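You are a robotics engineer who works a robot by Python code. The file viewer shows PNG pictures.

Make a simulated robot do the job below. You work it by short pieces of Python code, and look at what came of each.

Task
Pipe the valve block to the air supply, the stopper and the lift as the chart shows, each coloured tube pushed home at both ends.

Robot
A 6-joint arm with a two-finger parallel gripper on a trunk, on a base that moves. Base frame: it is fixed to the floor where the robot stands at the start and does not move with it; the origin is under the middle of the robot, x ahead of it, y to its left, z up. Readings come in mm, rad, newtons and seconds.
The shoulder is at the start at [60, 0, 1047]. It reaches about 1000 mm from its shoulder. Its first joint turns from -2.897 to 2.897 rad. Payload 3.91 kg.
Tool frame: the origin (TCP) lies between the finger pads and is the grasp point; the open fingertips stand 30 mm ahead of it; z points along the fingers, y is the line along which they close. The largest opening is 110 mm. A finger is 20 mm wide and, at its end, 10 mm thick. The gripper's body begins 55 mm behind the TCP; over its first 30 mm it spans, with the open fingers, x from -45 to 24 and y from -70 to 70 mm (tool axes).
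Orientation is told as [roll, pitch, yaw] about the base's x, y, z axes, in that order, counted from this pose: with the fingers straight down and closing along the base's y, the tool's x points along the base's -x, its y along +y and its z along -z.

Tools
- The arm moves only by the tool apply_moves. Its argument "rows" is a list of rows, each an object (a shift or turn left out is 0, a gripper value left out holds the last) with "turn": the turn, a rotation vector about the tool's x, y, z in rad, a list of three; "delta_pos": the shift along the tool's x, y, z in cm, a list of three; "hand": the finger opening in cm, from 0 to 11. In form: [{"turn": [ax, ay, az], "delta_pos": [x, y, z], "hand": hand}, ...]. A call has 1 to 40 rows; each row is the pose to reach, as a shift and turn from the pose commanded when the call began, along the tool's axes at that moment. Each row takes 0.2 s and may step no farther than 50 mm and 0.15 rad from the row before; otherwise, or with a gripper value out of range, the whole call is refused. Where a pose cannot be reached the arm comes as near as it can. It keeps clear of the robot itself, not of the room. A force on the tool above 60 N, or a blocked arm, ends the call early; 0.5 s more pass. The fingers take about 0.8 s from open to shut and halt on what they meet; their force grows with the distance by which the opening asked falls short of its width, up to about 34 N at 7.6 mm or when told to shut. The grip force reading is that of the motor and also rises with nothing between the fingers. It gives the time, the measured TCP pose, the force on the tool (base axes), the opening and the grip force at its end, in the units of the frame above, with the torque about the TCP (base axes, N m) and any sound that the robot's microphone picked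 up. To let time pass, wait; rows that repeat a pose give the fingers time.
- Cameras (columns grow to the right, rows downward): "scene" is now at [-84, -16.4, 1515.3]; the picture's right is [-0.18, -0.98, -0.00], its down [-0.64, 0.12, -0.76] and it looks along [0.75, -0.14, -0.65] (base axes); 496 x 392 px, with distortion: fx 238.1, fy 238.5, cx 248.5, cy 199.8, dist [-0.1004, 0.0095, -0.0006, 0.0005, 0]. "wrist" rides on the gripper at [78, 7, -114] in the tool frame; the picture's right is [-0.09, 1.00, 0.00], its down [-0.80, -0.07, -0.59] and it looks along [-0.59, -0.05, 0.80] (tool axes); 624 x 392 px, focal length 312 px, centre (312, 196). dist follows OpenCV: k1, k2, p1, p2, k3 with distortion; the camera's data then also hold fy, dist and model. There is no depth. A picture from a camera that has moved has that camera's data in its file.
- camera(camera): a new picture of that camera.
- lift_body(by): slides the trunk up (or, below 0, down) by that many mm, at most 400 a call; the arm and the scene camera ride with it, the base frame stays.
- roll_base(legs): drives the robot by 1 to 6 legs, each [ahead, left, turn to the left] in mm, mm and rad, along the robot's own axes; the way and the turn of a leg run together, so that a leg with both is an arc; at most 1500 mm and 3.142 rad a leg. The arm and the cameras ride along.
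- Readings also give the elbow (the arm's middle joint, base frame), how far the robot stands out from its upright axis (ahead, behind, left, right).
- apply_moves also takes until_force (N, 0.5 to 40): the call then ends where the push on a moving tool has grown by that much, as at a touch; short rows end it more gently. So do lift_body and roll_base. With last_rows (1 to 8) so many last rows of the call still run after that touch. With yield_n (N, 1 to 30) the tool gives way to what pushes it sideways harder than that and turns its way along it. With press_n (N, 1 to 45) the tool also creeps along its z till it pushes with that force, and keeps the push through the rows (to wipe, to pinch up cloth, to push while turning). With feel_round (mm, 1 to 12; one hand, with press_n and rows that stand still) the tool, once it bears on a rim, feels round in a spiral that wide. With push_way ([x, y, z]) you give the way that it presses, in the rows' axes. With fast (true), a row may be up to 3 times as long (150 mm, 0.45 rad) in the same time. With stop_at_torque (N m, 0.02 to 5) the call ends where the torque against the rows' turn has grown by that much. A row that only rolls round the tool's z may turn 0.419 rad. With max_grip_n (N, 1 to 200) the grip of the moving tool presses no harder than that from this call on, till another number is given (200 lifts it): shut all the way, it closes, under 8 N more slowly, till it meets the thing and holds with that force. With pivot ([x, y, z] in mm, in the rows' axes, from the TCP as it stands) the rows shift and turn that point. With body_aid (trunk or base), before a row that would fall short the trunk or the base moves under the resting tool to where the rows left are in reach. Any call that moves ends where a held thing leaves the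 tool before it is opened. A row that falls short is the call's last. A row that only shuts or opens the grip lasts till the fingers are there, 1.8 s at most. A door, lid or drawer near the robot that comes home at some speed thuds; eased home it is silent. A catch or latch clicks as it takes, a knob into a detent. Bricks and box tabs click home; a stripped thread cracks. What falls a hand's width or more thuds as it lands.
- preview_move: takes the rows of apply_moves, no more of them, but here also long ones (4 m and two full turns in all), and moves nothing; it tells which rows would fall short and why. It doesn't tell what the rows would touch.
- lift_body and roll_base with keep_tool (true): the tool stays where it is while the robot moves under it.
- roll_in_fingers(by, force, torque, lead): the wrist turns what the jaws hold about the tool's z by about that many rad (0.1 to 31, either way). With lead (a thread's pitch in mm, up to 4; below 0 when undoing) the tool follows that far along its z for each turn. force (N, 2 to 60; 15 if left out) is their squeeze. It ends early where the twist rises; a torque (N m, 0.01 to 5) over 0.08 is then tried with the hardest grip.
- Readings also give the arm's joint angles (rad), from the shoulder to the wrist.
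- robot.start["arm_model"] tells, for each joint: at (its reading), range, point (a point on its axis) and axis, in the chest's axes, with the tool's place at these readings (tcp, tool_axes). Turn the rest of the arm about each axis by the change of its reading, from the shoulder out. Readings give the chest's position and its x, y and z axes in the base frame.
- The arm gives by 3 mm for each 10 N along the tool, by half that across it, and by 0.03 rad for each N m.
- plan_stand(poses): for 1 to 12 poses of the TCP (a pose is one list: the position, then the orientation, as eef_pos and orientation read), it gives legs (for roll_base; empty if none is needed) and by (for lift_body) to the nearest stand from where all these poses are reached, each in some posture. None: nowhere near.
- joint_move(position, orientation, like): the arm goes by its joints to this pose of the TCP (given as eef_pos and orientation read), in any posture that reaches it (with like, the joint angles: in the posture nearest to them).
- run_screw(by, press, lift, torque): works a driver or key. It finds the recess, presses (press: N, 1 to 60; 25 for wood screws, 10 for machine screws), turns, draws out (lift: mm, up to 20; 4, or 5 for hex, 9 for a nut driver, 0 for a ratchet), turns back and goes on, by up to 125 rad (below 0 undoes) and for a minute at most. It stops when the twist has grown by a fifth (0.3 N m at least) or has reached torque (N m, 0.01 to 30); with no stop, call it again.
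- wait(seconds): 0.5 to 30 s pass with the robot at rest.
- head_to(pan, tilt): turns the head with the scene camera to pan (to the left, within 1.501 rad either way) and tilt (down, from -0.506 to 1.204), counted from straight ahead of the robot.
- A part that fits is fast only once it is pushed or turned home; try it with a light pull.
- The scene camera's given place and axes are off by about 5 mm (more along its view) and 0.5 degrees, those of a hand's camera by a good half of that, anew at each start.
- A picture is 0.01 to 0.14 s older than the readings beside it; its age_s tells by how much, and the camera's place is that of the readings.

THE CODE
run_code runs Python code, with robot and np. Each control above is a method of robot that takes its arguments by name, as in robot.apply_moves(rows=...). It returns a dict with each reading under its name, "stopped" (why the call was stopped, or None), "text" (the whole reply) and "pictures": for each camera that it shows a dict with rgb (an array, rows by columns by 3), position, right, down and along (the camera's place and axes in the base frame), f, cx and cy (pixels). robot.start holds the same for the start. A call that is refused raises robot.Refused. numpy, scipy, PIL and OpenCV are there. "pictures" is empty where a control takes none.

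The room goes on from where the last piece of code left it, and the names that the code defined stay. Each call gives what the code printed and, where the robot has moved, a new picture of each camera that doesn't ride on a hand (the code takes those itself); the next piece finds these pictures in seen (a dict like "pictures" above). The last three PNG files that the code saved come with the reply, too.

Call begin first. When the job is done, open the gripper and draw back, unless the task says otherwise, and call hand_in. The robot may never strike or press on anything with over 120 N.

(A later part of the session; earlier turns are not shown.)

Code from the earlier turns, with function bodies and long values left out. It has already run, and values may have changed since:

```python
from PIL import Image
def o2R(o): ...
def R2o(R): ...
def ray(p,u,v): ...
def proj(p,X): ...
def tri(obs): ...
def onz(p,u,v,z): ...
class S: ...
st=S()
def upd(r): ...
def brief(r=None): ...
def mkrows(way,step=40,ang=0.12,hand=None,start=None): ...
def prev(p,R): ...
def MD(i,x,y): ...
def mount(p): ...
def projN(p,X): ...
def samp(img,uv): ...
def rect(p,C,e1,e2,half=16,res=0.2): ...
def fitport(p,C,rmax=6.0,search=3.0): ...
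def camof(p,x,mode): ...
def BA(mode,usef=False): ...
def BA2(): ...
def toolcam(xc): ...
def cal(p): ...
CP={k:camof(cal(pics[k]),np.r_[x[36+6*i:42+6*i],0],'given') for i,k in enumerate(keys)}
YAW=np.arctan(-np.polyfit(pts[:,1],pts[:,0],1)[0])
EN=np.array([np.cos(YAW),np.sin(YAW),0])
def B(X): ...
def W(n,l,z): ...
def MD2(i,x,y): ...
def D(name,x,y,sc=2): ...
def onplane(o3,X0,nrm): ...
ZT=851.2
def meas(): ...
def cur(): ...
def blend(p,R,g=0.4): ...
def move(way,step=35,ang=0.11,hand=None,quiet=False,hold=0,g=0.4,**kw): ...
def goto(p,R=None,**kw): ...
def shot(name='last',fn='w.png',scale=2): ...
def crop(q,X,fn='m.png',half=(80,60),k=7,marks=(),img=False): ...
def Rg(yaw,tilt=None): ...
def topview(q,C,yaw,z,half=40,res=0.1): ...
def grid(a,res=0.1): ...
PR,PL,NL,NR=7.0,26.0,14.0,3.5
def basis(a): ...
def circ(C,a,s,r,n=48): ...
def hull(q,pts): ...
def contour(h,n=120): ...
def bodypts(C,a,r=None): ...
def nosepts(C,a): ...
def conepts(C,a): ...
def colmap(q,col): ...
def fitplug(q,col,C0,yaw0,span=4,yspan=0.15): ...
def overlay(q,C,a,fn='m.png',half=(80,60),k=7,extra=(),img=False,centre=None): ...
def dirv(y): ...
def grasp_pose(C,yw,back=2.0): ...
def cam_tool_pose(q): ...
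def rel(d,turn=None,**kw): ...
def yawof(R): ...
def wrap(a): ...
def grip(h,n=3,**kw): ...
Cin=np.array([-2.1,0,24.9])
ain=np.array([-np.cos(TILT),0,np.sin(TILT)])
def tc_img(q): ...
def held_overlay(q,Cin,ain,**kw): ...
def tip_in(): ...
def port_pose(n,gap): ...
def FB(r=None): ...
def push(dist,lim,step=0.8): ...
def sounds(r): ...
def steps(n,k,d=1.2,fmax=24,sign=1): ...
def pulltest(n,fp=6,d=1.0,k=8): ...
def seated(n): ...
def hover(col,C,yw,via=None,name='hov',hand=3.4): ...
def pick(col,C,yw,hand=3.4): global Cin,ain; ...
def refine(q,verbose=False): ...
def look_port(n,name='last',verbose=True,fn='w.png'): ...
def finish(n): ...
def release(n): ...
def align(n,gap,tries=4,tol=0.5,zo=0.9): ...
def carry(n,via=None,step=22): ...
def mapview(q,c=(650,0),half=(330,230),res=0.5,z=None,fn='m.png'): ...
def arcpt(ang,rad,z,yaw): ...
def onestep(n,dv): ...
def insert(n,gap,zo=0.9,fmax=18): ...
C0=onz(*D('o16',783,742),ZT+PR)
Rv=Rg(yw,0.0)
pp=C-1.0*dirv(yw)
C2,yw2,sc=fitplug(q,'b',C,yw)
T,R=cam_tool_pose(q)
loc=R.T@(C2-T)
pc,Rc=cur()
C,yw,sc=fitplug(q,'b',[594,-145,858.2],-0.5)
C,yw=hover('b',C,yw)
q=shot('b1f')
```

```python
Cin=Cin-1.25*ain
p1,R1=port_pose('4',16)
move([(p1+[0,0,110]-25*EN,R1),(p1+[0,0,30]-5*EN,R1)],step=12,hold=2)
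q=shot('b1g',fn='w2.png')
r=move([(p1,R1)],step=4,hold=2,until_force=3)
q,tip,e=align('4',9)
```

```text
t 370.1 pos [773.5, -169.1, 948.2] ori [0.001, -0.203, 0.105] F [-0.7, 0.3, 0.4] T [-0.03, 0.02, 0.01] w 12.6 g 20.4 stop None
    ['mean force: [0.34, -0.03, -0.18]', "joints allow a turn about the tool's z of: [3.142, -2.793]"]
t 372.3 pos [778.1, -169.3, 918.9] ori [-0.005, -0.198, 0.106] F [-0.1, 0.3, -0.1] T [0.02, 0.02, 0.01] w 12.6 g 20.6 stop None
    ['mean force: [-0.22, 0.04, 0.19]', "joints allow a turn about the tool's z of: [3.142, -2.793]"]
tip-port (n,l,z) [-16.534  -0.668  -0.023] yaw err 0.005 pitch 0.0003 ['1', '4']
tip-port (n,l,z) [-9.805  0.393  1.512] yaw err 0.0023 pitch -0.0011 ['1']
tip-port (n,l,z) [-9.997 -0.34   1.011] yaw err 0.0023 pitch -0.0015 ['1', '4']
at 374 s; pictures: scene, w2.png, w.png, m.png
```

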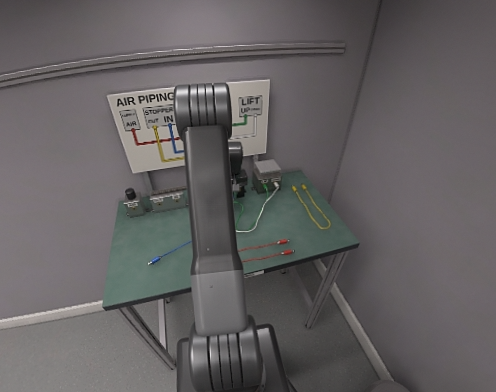

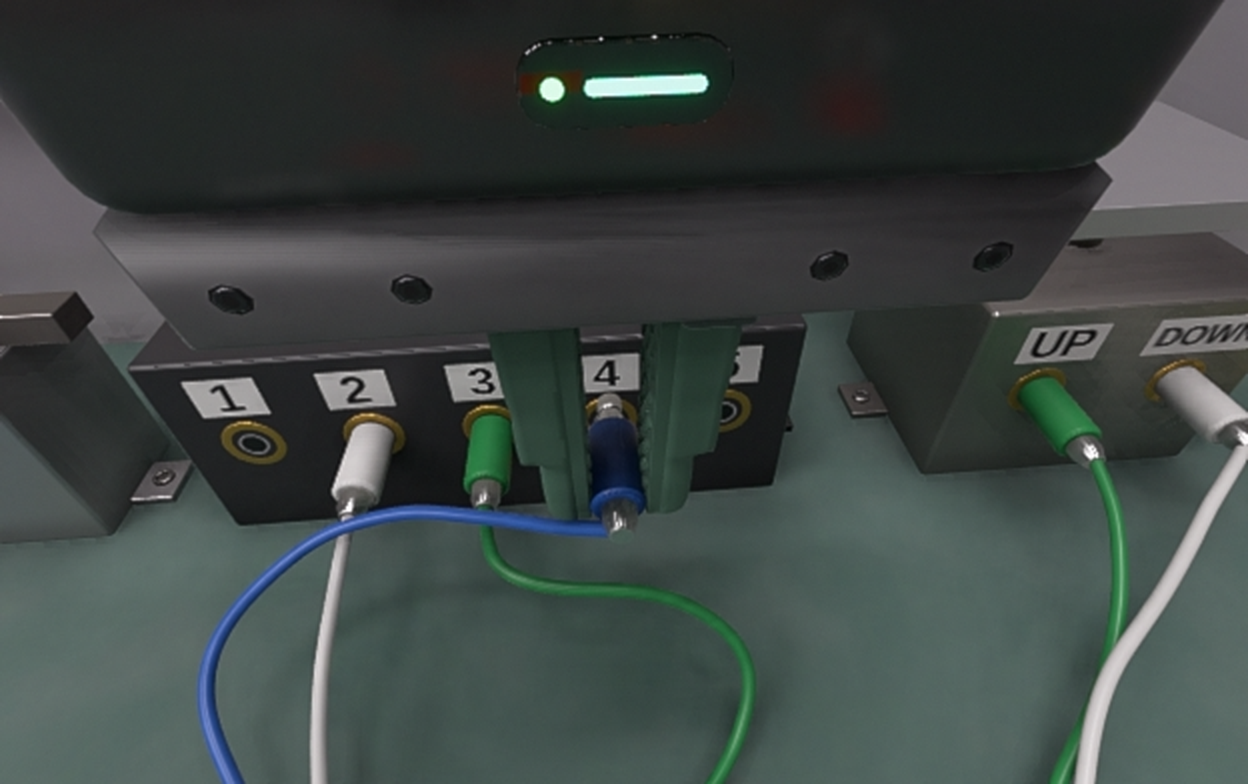

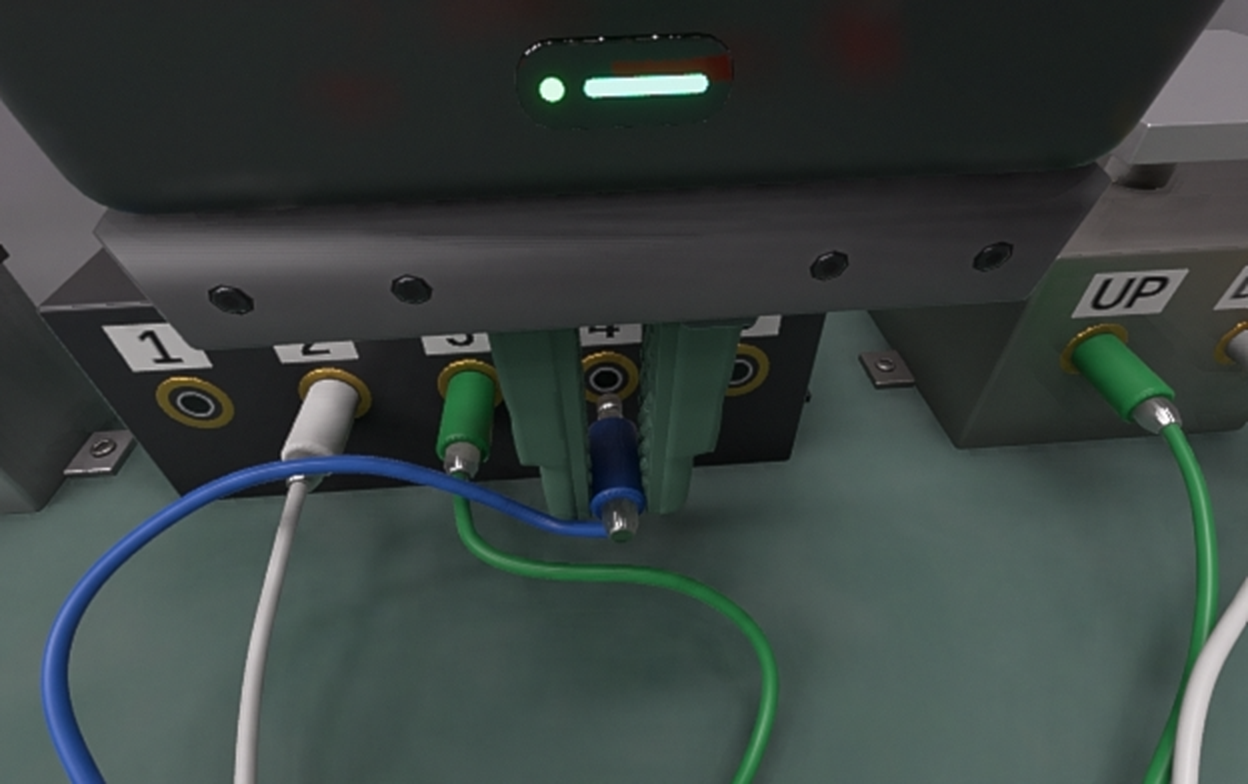

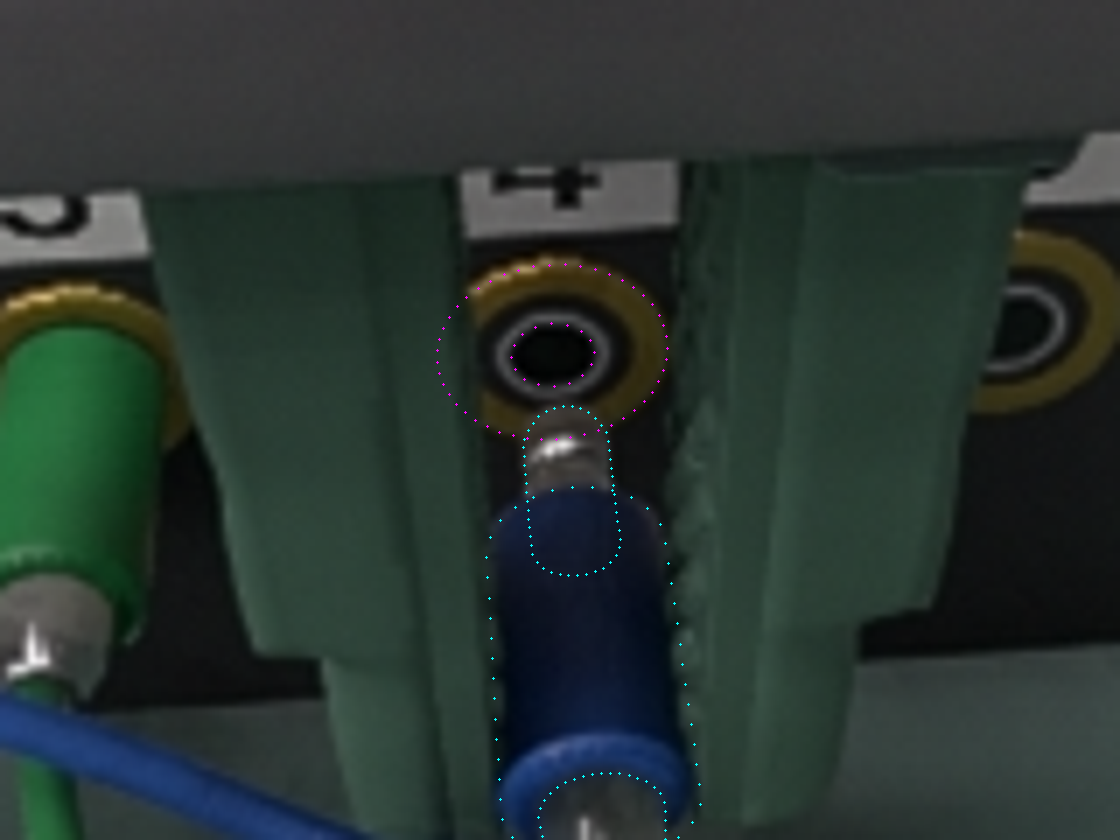

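```python
def finish(n):
    F=FB();e,F,r=onestep(n,max(F[0]*0.3,-8)*EN);d0=e[0];u0=len(st.used)
    for i in range(10):
        e,F,r=onestep(n,-(2.0 if F[0]<-4 else 1.2)*EN)
        if F[0]>5.5: break
    tol=0.8 if min(u0,len(st.used))>=2 else 1.8
    ok=F[0]>5.5 and d0-e[0]<tol;print('pull',F[0],'gave',d0-e[0],'ok',ok)
    for i in range(6):
        e,F,r=onestep(n,(2.5 if i==0 else 1.6)*EN)
        if F[0]<-4: break
    return ok
ok=insert('4',-e[0])
if ok: ok=finish('4')
if ok:
    release('4')
    goto([560,10,1080],Rg(YAW,0.0),hand=11,hold=2)
    q=shot('o17',fn='w2.png')
else: shot()
```

```text
[-2.55 -0.48  0.31] F [-0.5 -0.4  0.1] 1 20.7 []
  [-0.58 -0.34  0.08] F [ 0.3 -0.1 -0.3] 2 20.4 []
  [ 1.5  -0.17  0.75] F [-1.2  0.4  1.4] 2 20.8 []
  [ 2.26 -0.17  0.78] F [-2.5  0.5  2.1] 2 21.3 []
  [ 3.26 -0.1   0.76] F [-3.8 -0.3  2.3] 2 20.7 []
  [ 5.49 -0.12  0.81] F [-2.5 -0.5  0.4] 2 20.4 []
  [ 6.48 -0.08  0.84] F [-5.   0.1  0.7] 2 20.2 []
  [ 7.7  -0.09  0.87] F [-8.9  0.9  1.6] 2 21.3 []
  [ 8.22 -0.11  0.79] F [-10.1   0.9   2.2] 2 20.7 []
  [ 8.95 -0.14  0.7 ] F [-12.5   1.6   1.6] 2 20.4 []
  [12.69 -0.06  0.9 ] F [-9.7 -0.1  2.1] 2 21.0 ['heard: snap']
  [12.84 -0.11  0.74] F [-11.6   1.4   0.5] 2 20.8 []
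  [12.78 -0.07  0.82] F [-17.3   1.2   0.4] 2 20.8 []
  [13.17 -0.03  0.7 ] F [-21.9   0.7   1.6] 2 20.5 []
snap True depth 13.167236315816464
  [13.17 -0.03  0.77] F [-7.3  0.1  0. ] 2 20.6 []
  [13.15 -0.05  0.76] F [-0.6 -0.1 -2.4] 2 21.3 []
  [13.13 -0.04  0.79] F [ 2.4 -0.3 -3.7] 2 20.7 []
  [13.06 -0.02  0.84] F [ 6.  -1.6 -4.4] 2 20.5 []
pull 6.033328484361767 gave 0.11168305680438273 ok True
  [13.02 -0.03  0.85] F [-2.3  0.4 -3. ] 2 20.4 []
  [13.07 -0.03  0.8 ] F [-8.2  0.5 -1.8] 2 21.3 []
t 397.9 pos [808.4, -165.4, 919.3] ori [0.001, -0.183, 0.103] F [0.1, 0.2, -0.6] T [-0.07, 0.0, 0.04] w 26.5 g 0.1 stop None
    ['mean force: [-0.12, -0.15, -0.14]', "joints allow a turn about the tool's z of: [3.142, -2.793]"]
t 400.0 pos [775.9, -168.0, 969.4] ori [-0.004, -0.196, 0.104] F [0.7, 0.0, -0.4] T [-0.04, 0.0, 0.0] w 26.5 g 0.1 stop None
    ["joints allow a turn about the tool's z of: [3.142, -2.793]"]
t 403.1 pos [557.7, 11.8, 1079.4] ori [-0.002, -0.015, 0.1] F [0.0, 0.1, -0.6] T [0.01, 0.03, -0.03] w 109.8 g 0.2 stop None
    ['mean force: [-0.07, 0.22, 0.11]', "joints allow a turn about the tool's z of: [2.618, -3.316]"]
at 403 s; pictures: scene, w.png, m.png, w2.png
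```

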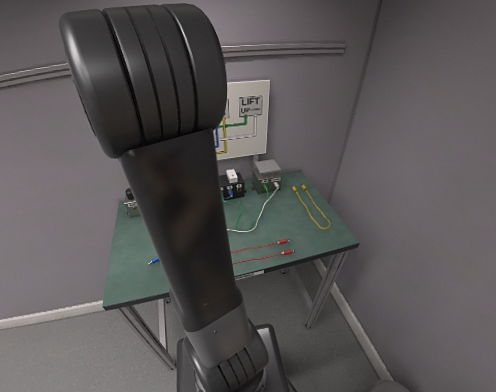

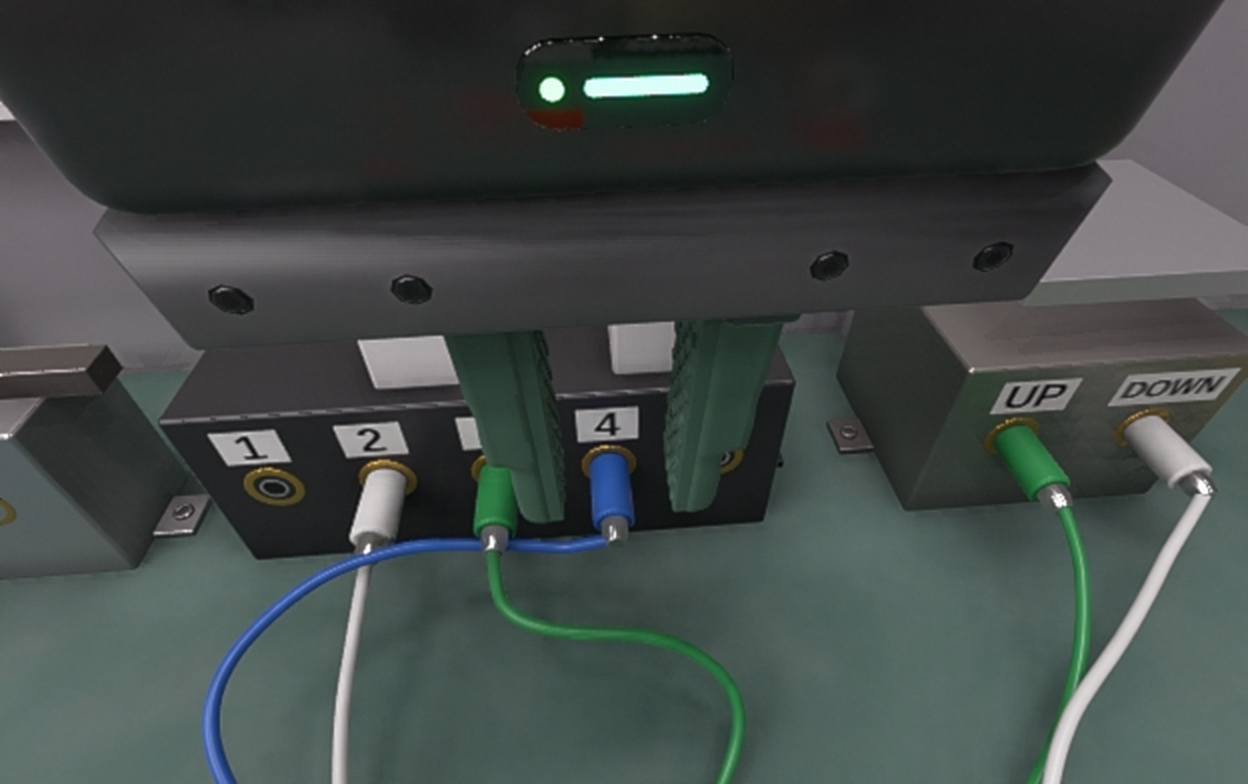

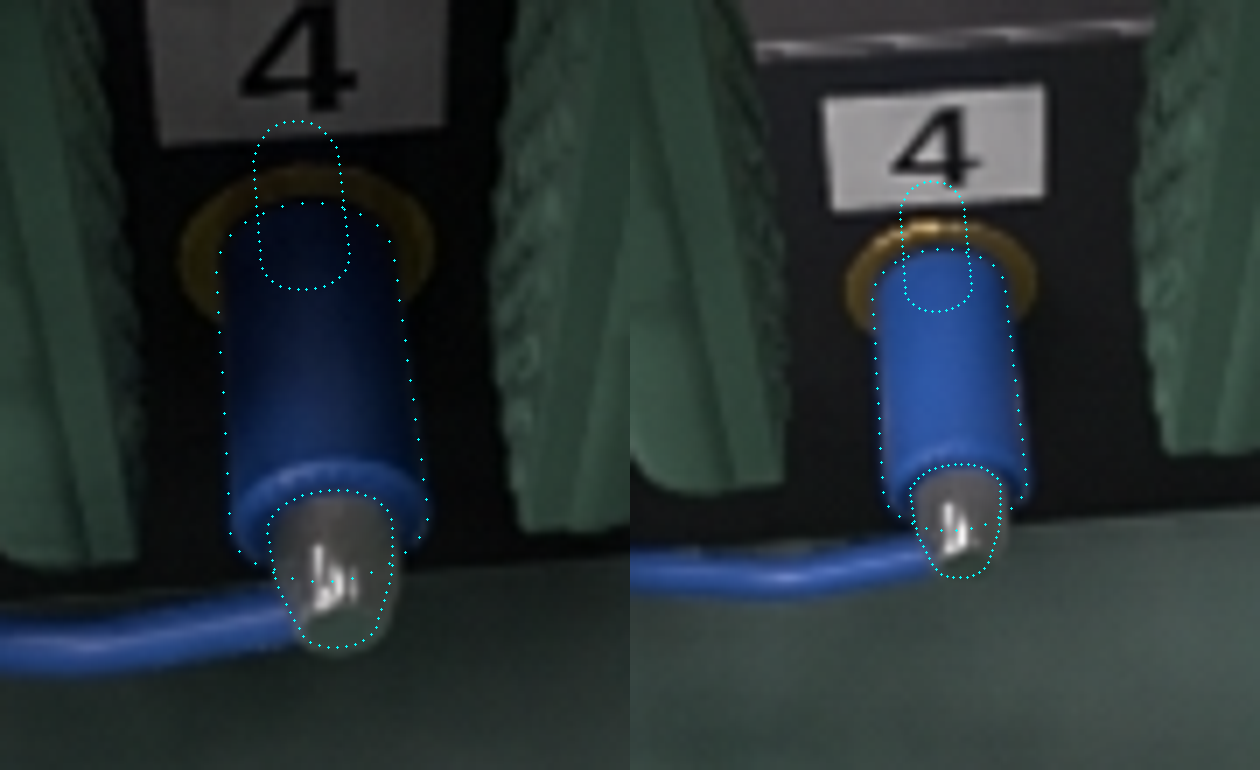

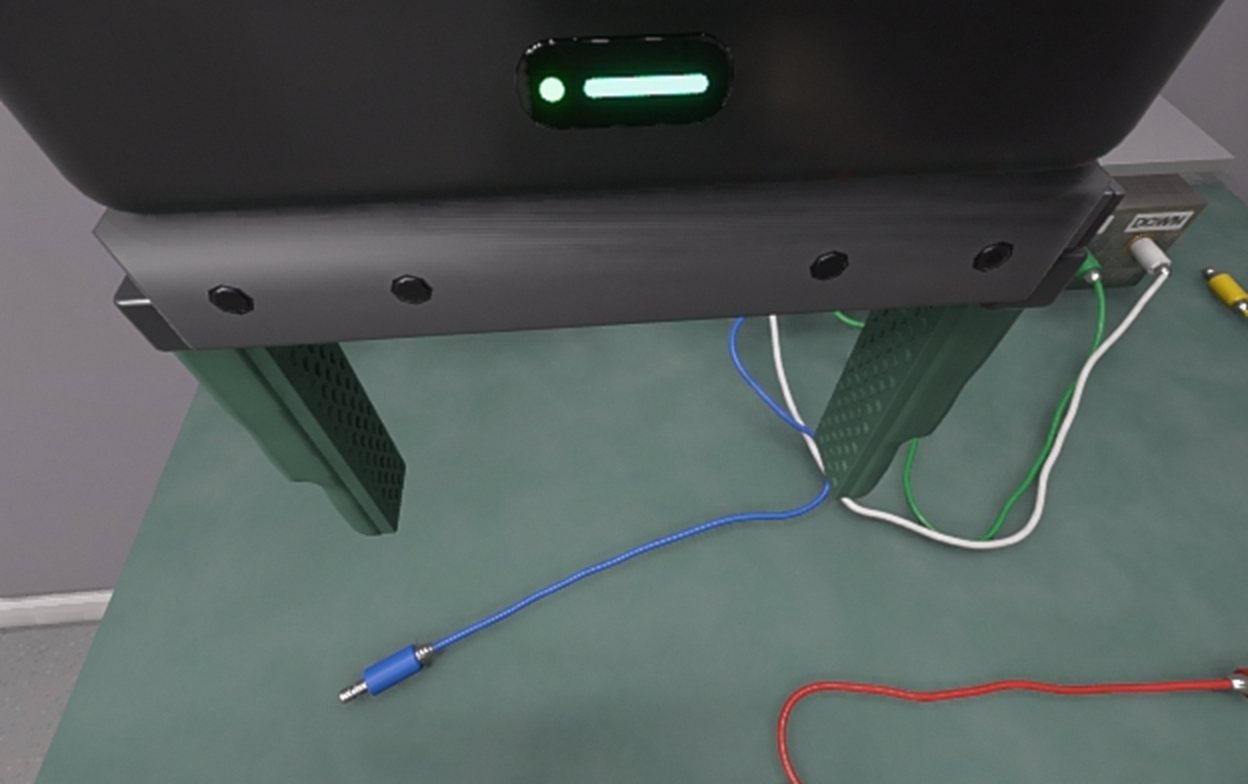

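```python
C0=onz(*D('o17',392,671),ZT+PR);C1=onz(*D('o17',345,696),ZT+PR);y0=np.arctan2(*(C1-C0)[1::-1]);print(C0,y0)
C,yw,sc=fitplug(CP['o17'],'b',C0,y0);print(C,yw,sc)
C,yw=hover('b',C,yw,via=[([C[0],C[1],960],Rg(yw))])
Image.open('m.png').save('m2.png')
pick('b',C,yw)
prev([440,110,930],Rg(2.0))
```

```text
[553.902 126.379 858.2  ] 2.0970368804382007
[554.452 126.064 858.2  ] 2.104976054472366 0.5270858675025202
hover fit [556.129 124.327 858.2  ] 2.111 0.369 [-0.532, 0.654, 0.0, 1.698, 0.281, 0.806, -1.773]
t 412.1 pos [561.3, 118.3, 880.9] ori [-0.001, -0.2, 2.106] F [-0.5, -1.0, 0.5] T [-0.06, -0.03, 0.02] w 34.1 g 0.1 stop stopped in row 12: the force on the tool changed by as much as was asked; the commanded pose now lies on the row's line, as far along as the tool got
    ["joints allow a turn about the tool's z of: [4.712, -1.222]", "stopped in row 12: the force on the tool changed by as much as was asked; the commanded pose now lies on the row's line, as far along as the tool got"]
  in tool [-2.214  1.529 24.85 ] yaw 2.112 2.106 Tz 882.1 882.8
  in tool [-1.972  1.098 25.022] yaw 2.112 2.106 Tz 882.3 883.1
t 417.3 pos [559.8, 118.1, 882.9] ori [0.001, -0.201, 2.115] F [0.2, 0.7, -0.5] T [0.0, 0.0, -0.02] w 12.7 g 33.9 stop None
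    ['mean force: [0.15, 0.1, 0.27]', "joints allow a turn about the tool's z of: [4.712, -1.222]"]
t 418.6 pos [558.1, 118.2, 907.8] ori [0.001, -0.201, 2.115] F [-0.1, -0.4, -0.7] T [-0.02, 0.0, 0.0] w 12.7 g 34.5 stop None
    ['mean force: [0.28, -0.06, 0.01]', "joints allow a turn about the tool's z of: [4.712, -1.222]"]
Cin [-2.757  0.    26.4  ]
every row is in reach
at 419 s; pictures: scene, m2.png, w.png, m.png
```

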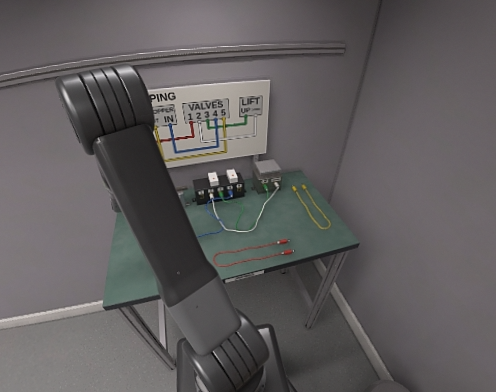

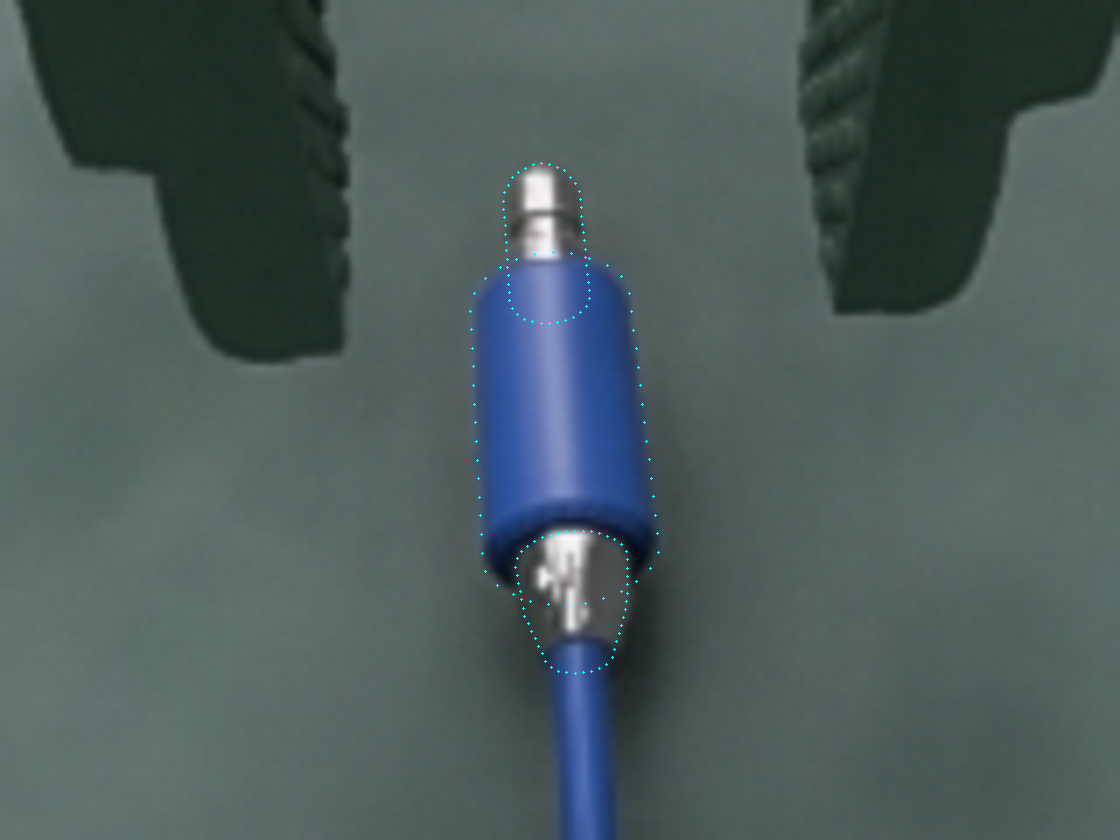

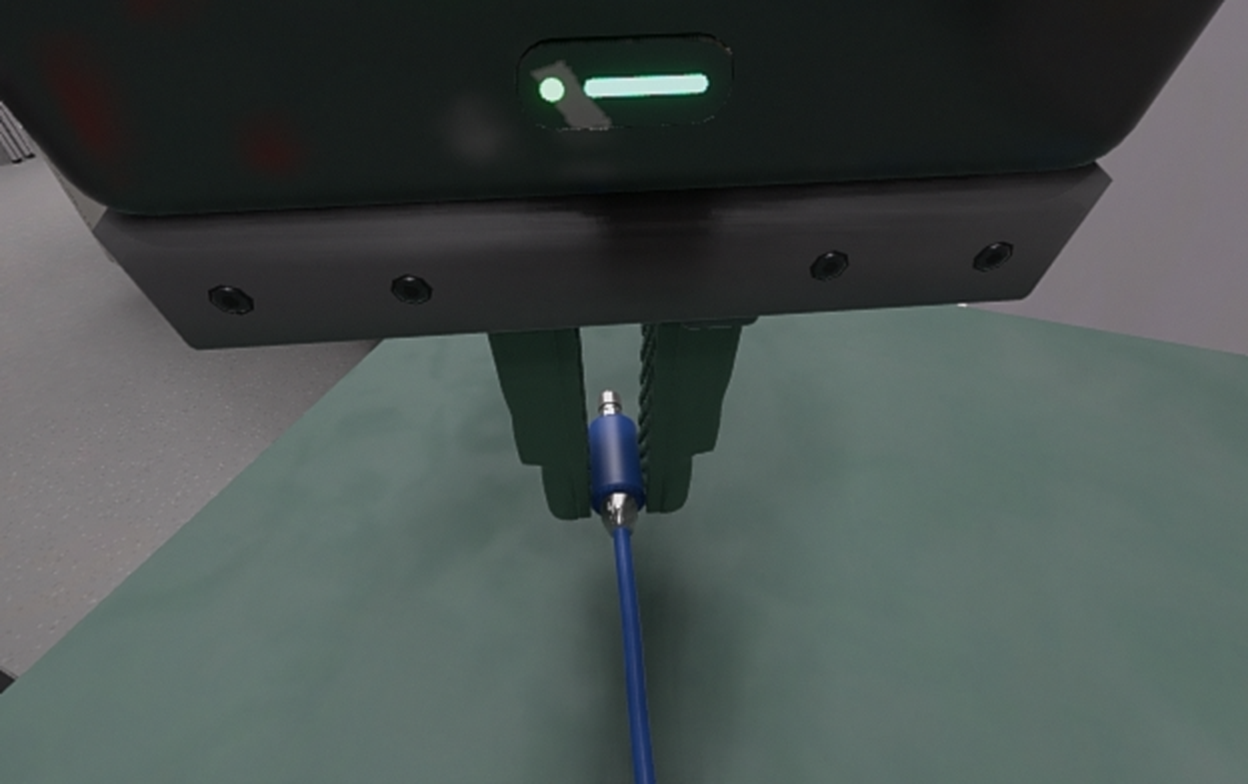

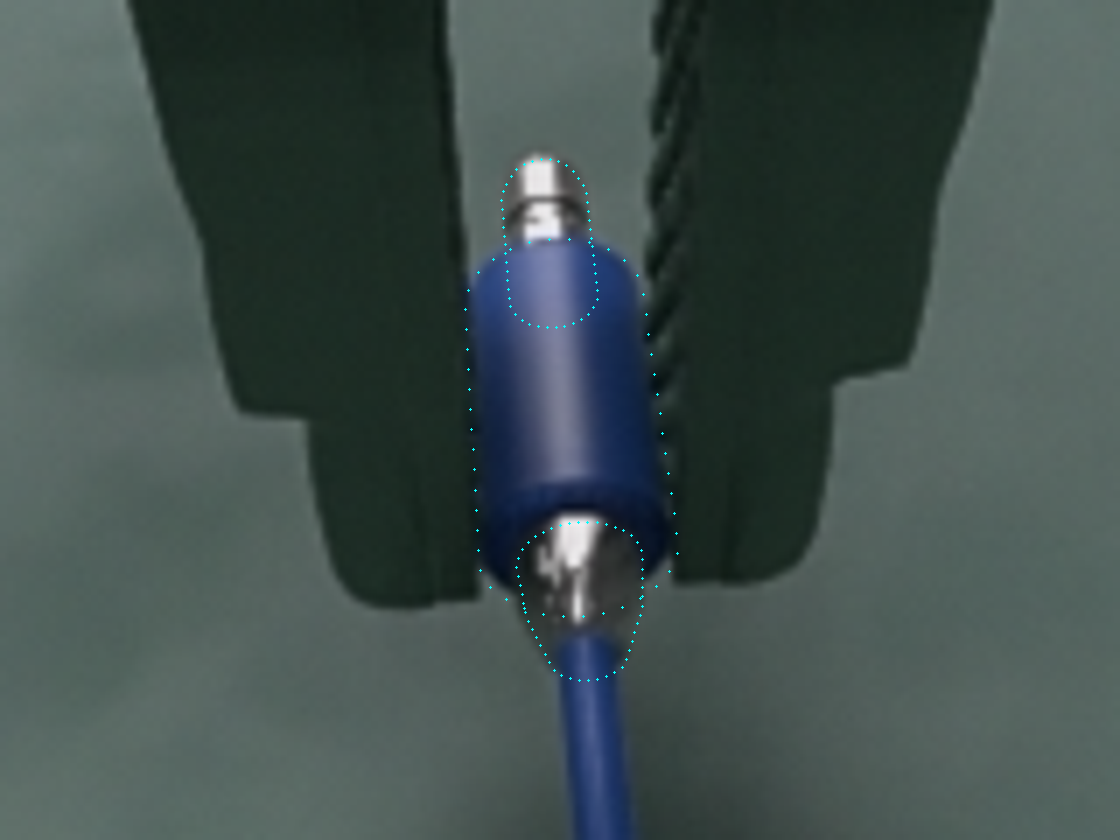

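```python
r=goto([465,118,905],Rg(2.1),step=5,until_force=2,hold=2)
print(FB())
s=robot.camera(camera='scene')['pictures']['scene']
Image.fromarray(s['rgb']).crop((150,150,310,290)).resize((1120,980),Image.BICUBIC).save('s.png')
```

```text
t 423.2 pos [464.1, 118.0, 905.4] ori [-0.001, -0.201, 2.107] F [-0.2, 0.8, -0.2] T [-0.01, -0.01, 0.01] w 12.7 g 34.3 stop None
    ['mean force: [0.09, -0.17, 0.25]', "joints allow a turn about the tool's z of: [4.712, -1.222]"]
[ 0.072 -0.178  0.25 ]
at 423 s; pictures: scene, s.png
```

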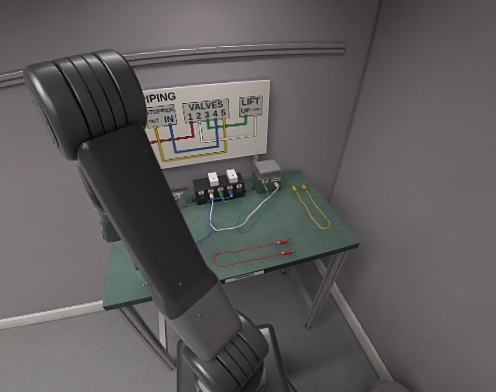

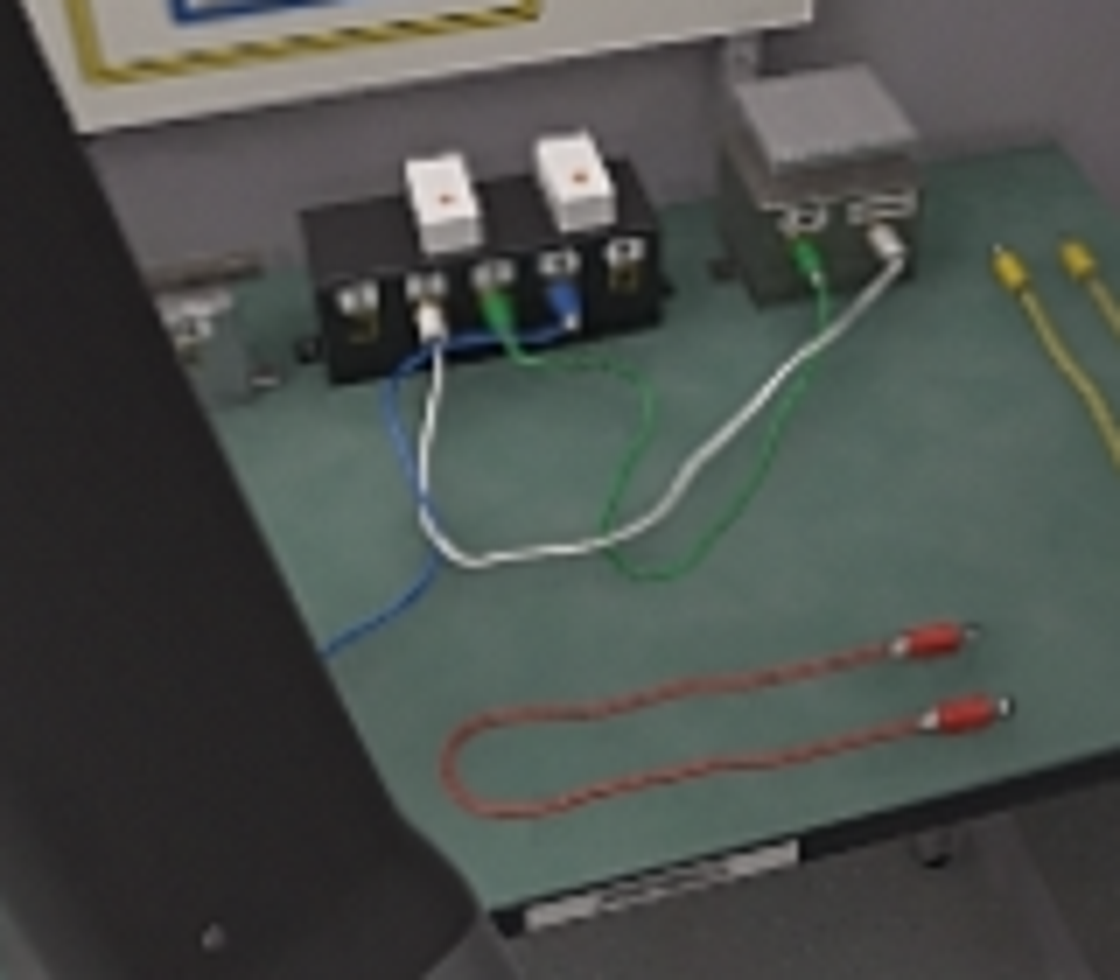

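```python
r=goto([435,122,905],Rg(2.1),step=3,until_force=2,hold=2)
print(FB())
s=robot.camera(camera='scene')['pictures']['scene']
Image.fromarray(s['rgb']).crop((150,150,310,290)).resize((1120,980),Image.BICUBIC).save('s.png')
move([([470,150,930],Rg(2.0)),([560,190,945],Rg(1.4)),([640,150,950],Rg(0.7))],step=15,quiet=True)
carry('IN',step=15)
q,tip,e=align('IN',9)
```

```text
t 425.8 pos [435.0, 121.4, 903.8] ori [-0.001, -0.201, 2.107] F [-1.5, -0.4, 0.0] T [-0.01, -0.01, 0.02] w 12.7 g 33.7 stop None
    ['mean force: [0.0, 0.44, -0.36]', "joints allow a turn about the tool's z of: [4.538, -1.222]"]
[ 0.045  0.438 -0.36 ]
[638.0, 149.3, 951.2] [-0.666  0.37  -0.8  ] []
[712.0, 46.0, 951.6] [ 0.24   0.378 -0.2  ] []
t 435.1 pos [754.6, 50.9, 920.2] ori [0.0, -0.204, 0.097] F [-0.4, -0.5, 0.0] T [0.02, 0.02, 0.02] w 12.7 g 33.8 stop None
    ['mean force: [0.26, -0.35, -0.36]', "joints allow a turn about the tool's z of: [2.618, -3.316]"]
tip-port (n,l,z) [-17.24    0.961   0.598] yaw err -0.002 pitch 0.0062 ['1', 'IN', 'OUT', 'AIR']
tip-port (n,l,z) [-9.482 -0.37   0.9  ] yaw err -0.0024 pitch 0.0044 ['1', 'IN', 'OUT']
at 436 s; pictures: scene, s.png, w.png, m.png
```

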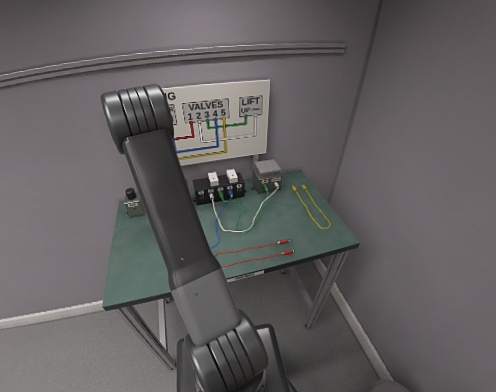

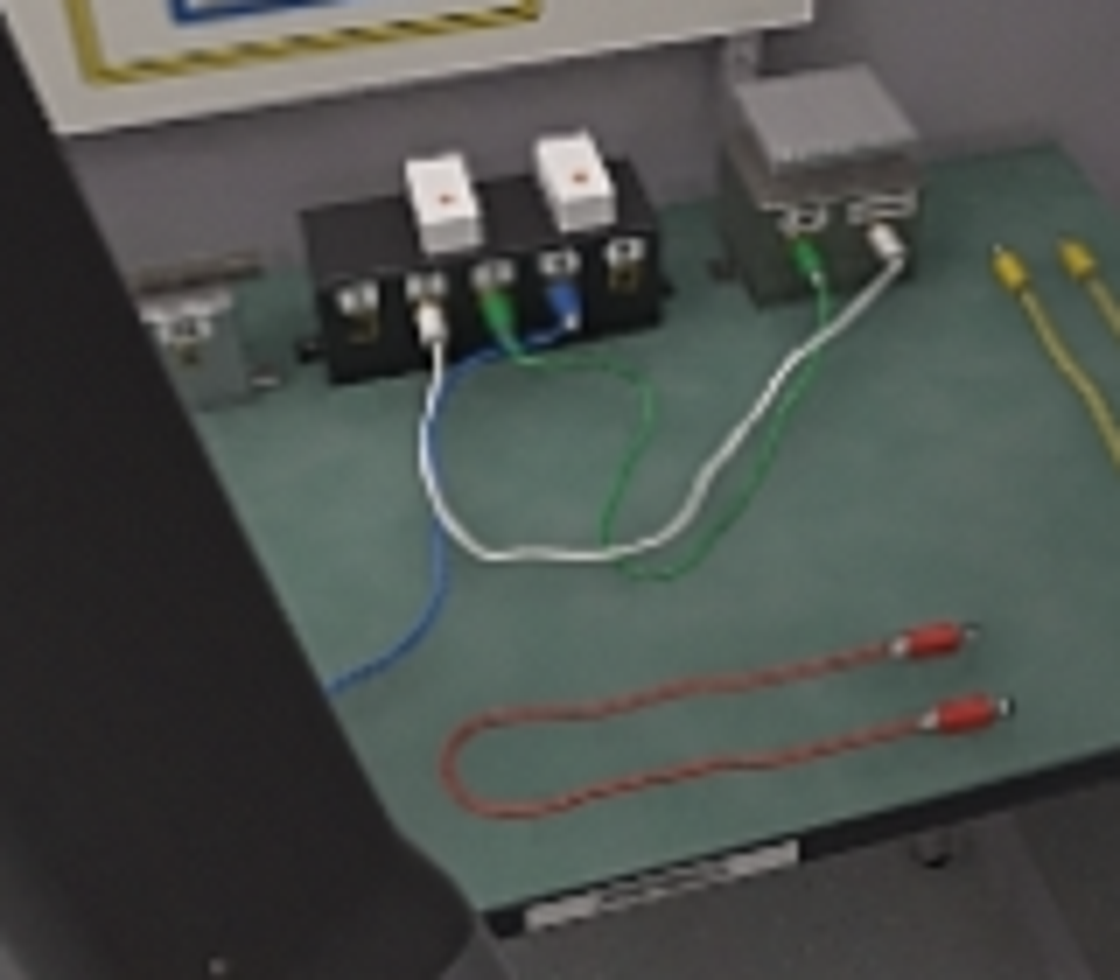

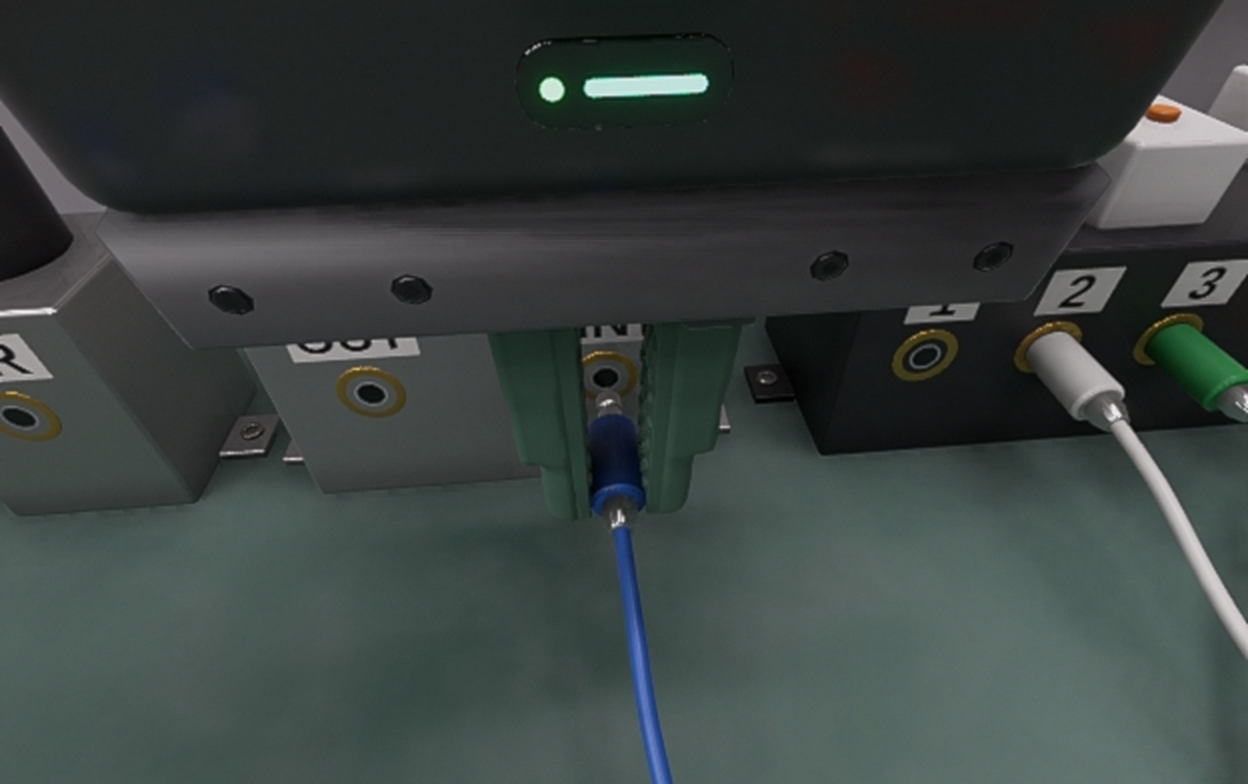

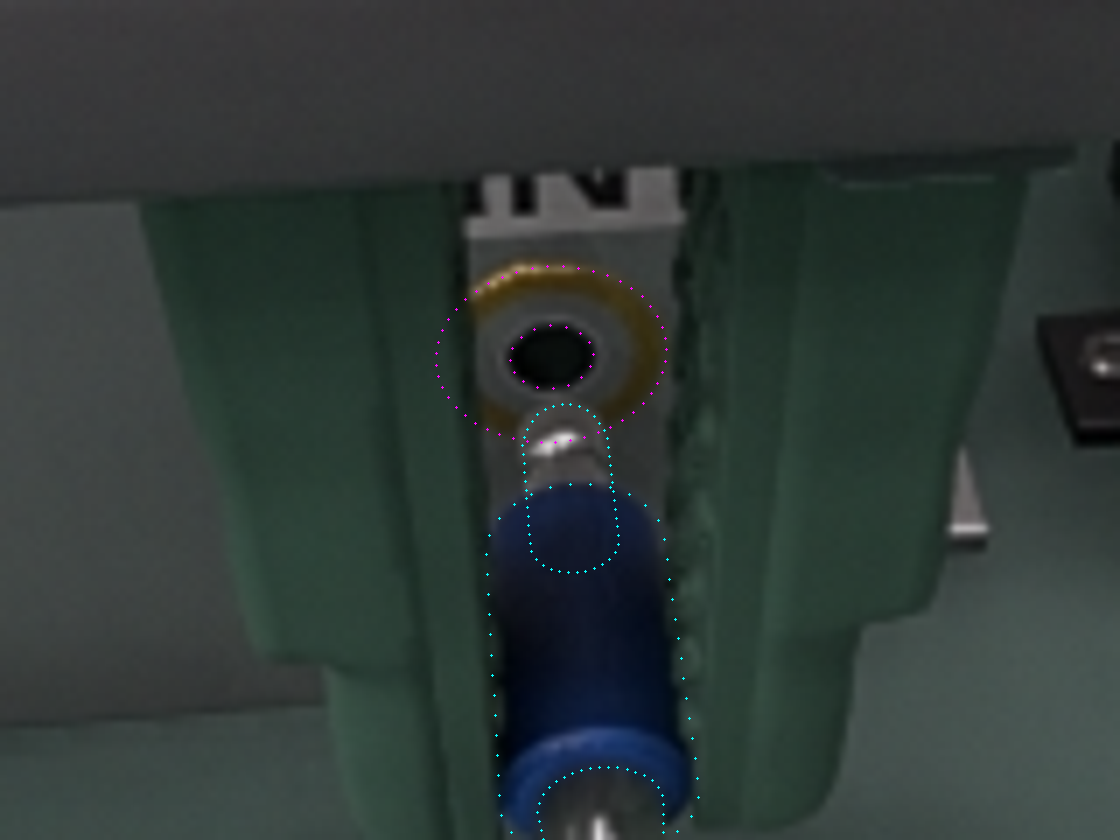

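```python
ok=insert('IN',-e[0])
if ok: ok=finish('IN')
if ok:
    release('IN')
    goto([600,-130,1100],Rg(YAW,0.1),hand=11,hold=2)
    q=shot('o18',fn='w2.png')
else: shot()
```

```text
[-3.16 -0.66  1.22] F [ 0.1 -0.1 -0. ] 2 33.9 []
  [-1.78 -0.5   1.52] F [ 0.2  0.1 -0.2] 2 34.0 []
  [ 0.13 -0.35  1.66] F [ 0.2 -0.  -0.1] 2 33.9 []
  [ 1.28 -0.23  1.29] F [-0.6  0.2 -1. ] 2 33.6 []
  [ 1.96 -0.14  1.24] F [-1.8 -0.6 -1.2] 2 34.1 []
  [ 2.95 -0.11  1.25] F [-3.  -0.7 -0.3] 2 33.5 []
  [ 5.48 -0.16  1.22] F [-2.9  0.3  1.2] 2 34.0 []
  [ 6.64 -0.12  1.21] F [-4.4 -0.8  2.2] 2 34.4 []
  [ 7.48 -0.15  1.22] F [-7.1 -0.4  0.7] 2 33.9 []
  [ 8.1  -0.14  1.24] F [-9.2  1.   1.3] 2 34.0 []
  [ 8.85 -0.11  1.21] F [-11.1  -0.    1.3] 2 34.2 []
  [12.47 -0.16  1.23] F [-9.  -0.5  0.5] 2 34.0 ['heard: snap']
  [13.   -0.14  1.18] F [-12.6   0.8   0.9] 2 33.4 []
  [13.01 -0.15  1.17] F [-18.1   0.3   0.8] 2 34.4 []
snap True depth 13.007432563918913
  [13.02 -0.15  1.2 ] F [-6.   1.1  0.4] 2 34.2 []
  [13.03 -0.13  1.19] F [ 0.2  1.2 -0.5] 2 34.1 []
  [13.03 -0.13  1.19] F [ 4.2  2.5 -1.4] 2 34.0 []
  [12.88 -0.13  1.28] F [ 9.   1.2 -2.3] 2 33.6 []
pull 8.985919776190194 gave 0.13658962503716587 ok True
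  [12.83 -0.15  1.28] F [ 4.4  0.1 -0.8] 2 34.2 []
  [12.84 -0.12  1.21] F [-1.9 -1.1  0.2] 2 34.1 []
  [12.93 -0.06  1.12] F [-7.5  0.   0.3] 2 33.7 []
t 461.4 pos [785.4, 53.1, 920.4] ori [-0.006, -0.196, 0.103] F [0.2, 0.5, 0.4] T [-0.02, -0.02, 0.0] w 25.6 g 0.1 stop None
    ['mean force: [-0.03, 0.12, 0.04]', "joints allow a turn about the tool's z of: [2.618, -3.142]"]
t 463.5 pos [752.4, 49.3, 969.3] ori [0.004, -0.198, 0.101] F [-0.2, 0.0, -0.1] T [0.0, 0.0, 0.04] w 25.6 g 0.0 stop None
    ["joints allow a turn about the tool's z of: [2.618, -3.316]"]
t 466.3 pos [597.8, -132.5, 1097.8] ori [0.002, -0.102, 0.099] F [0.5, -0.7, 0.1] T [-0.01, -0.02, 0.01] w 109.6 g 0.0 stop None
    ['mean force: [-0.24, -0.16, 0.14]', "joints allow a turn about the tool's z of: [2.967, -2.793]"]
at 466 s; pictures: scene, w.png, m.png, w2.png
```

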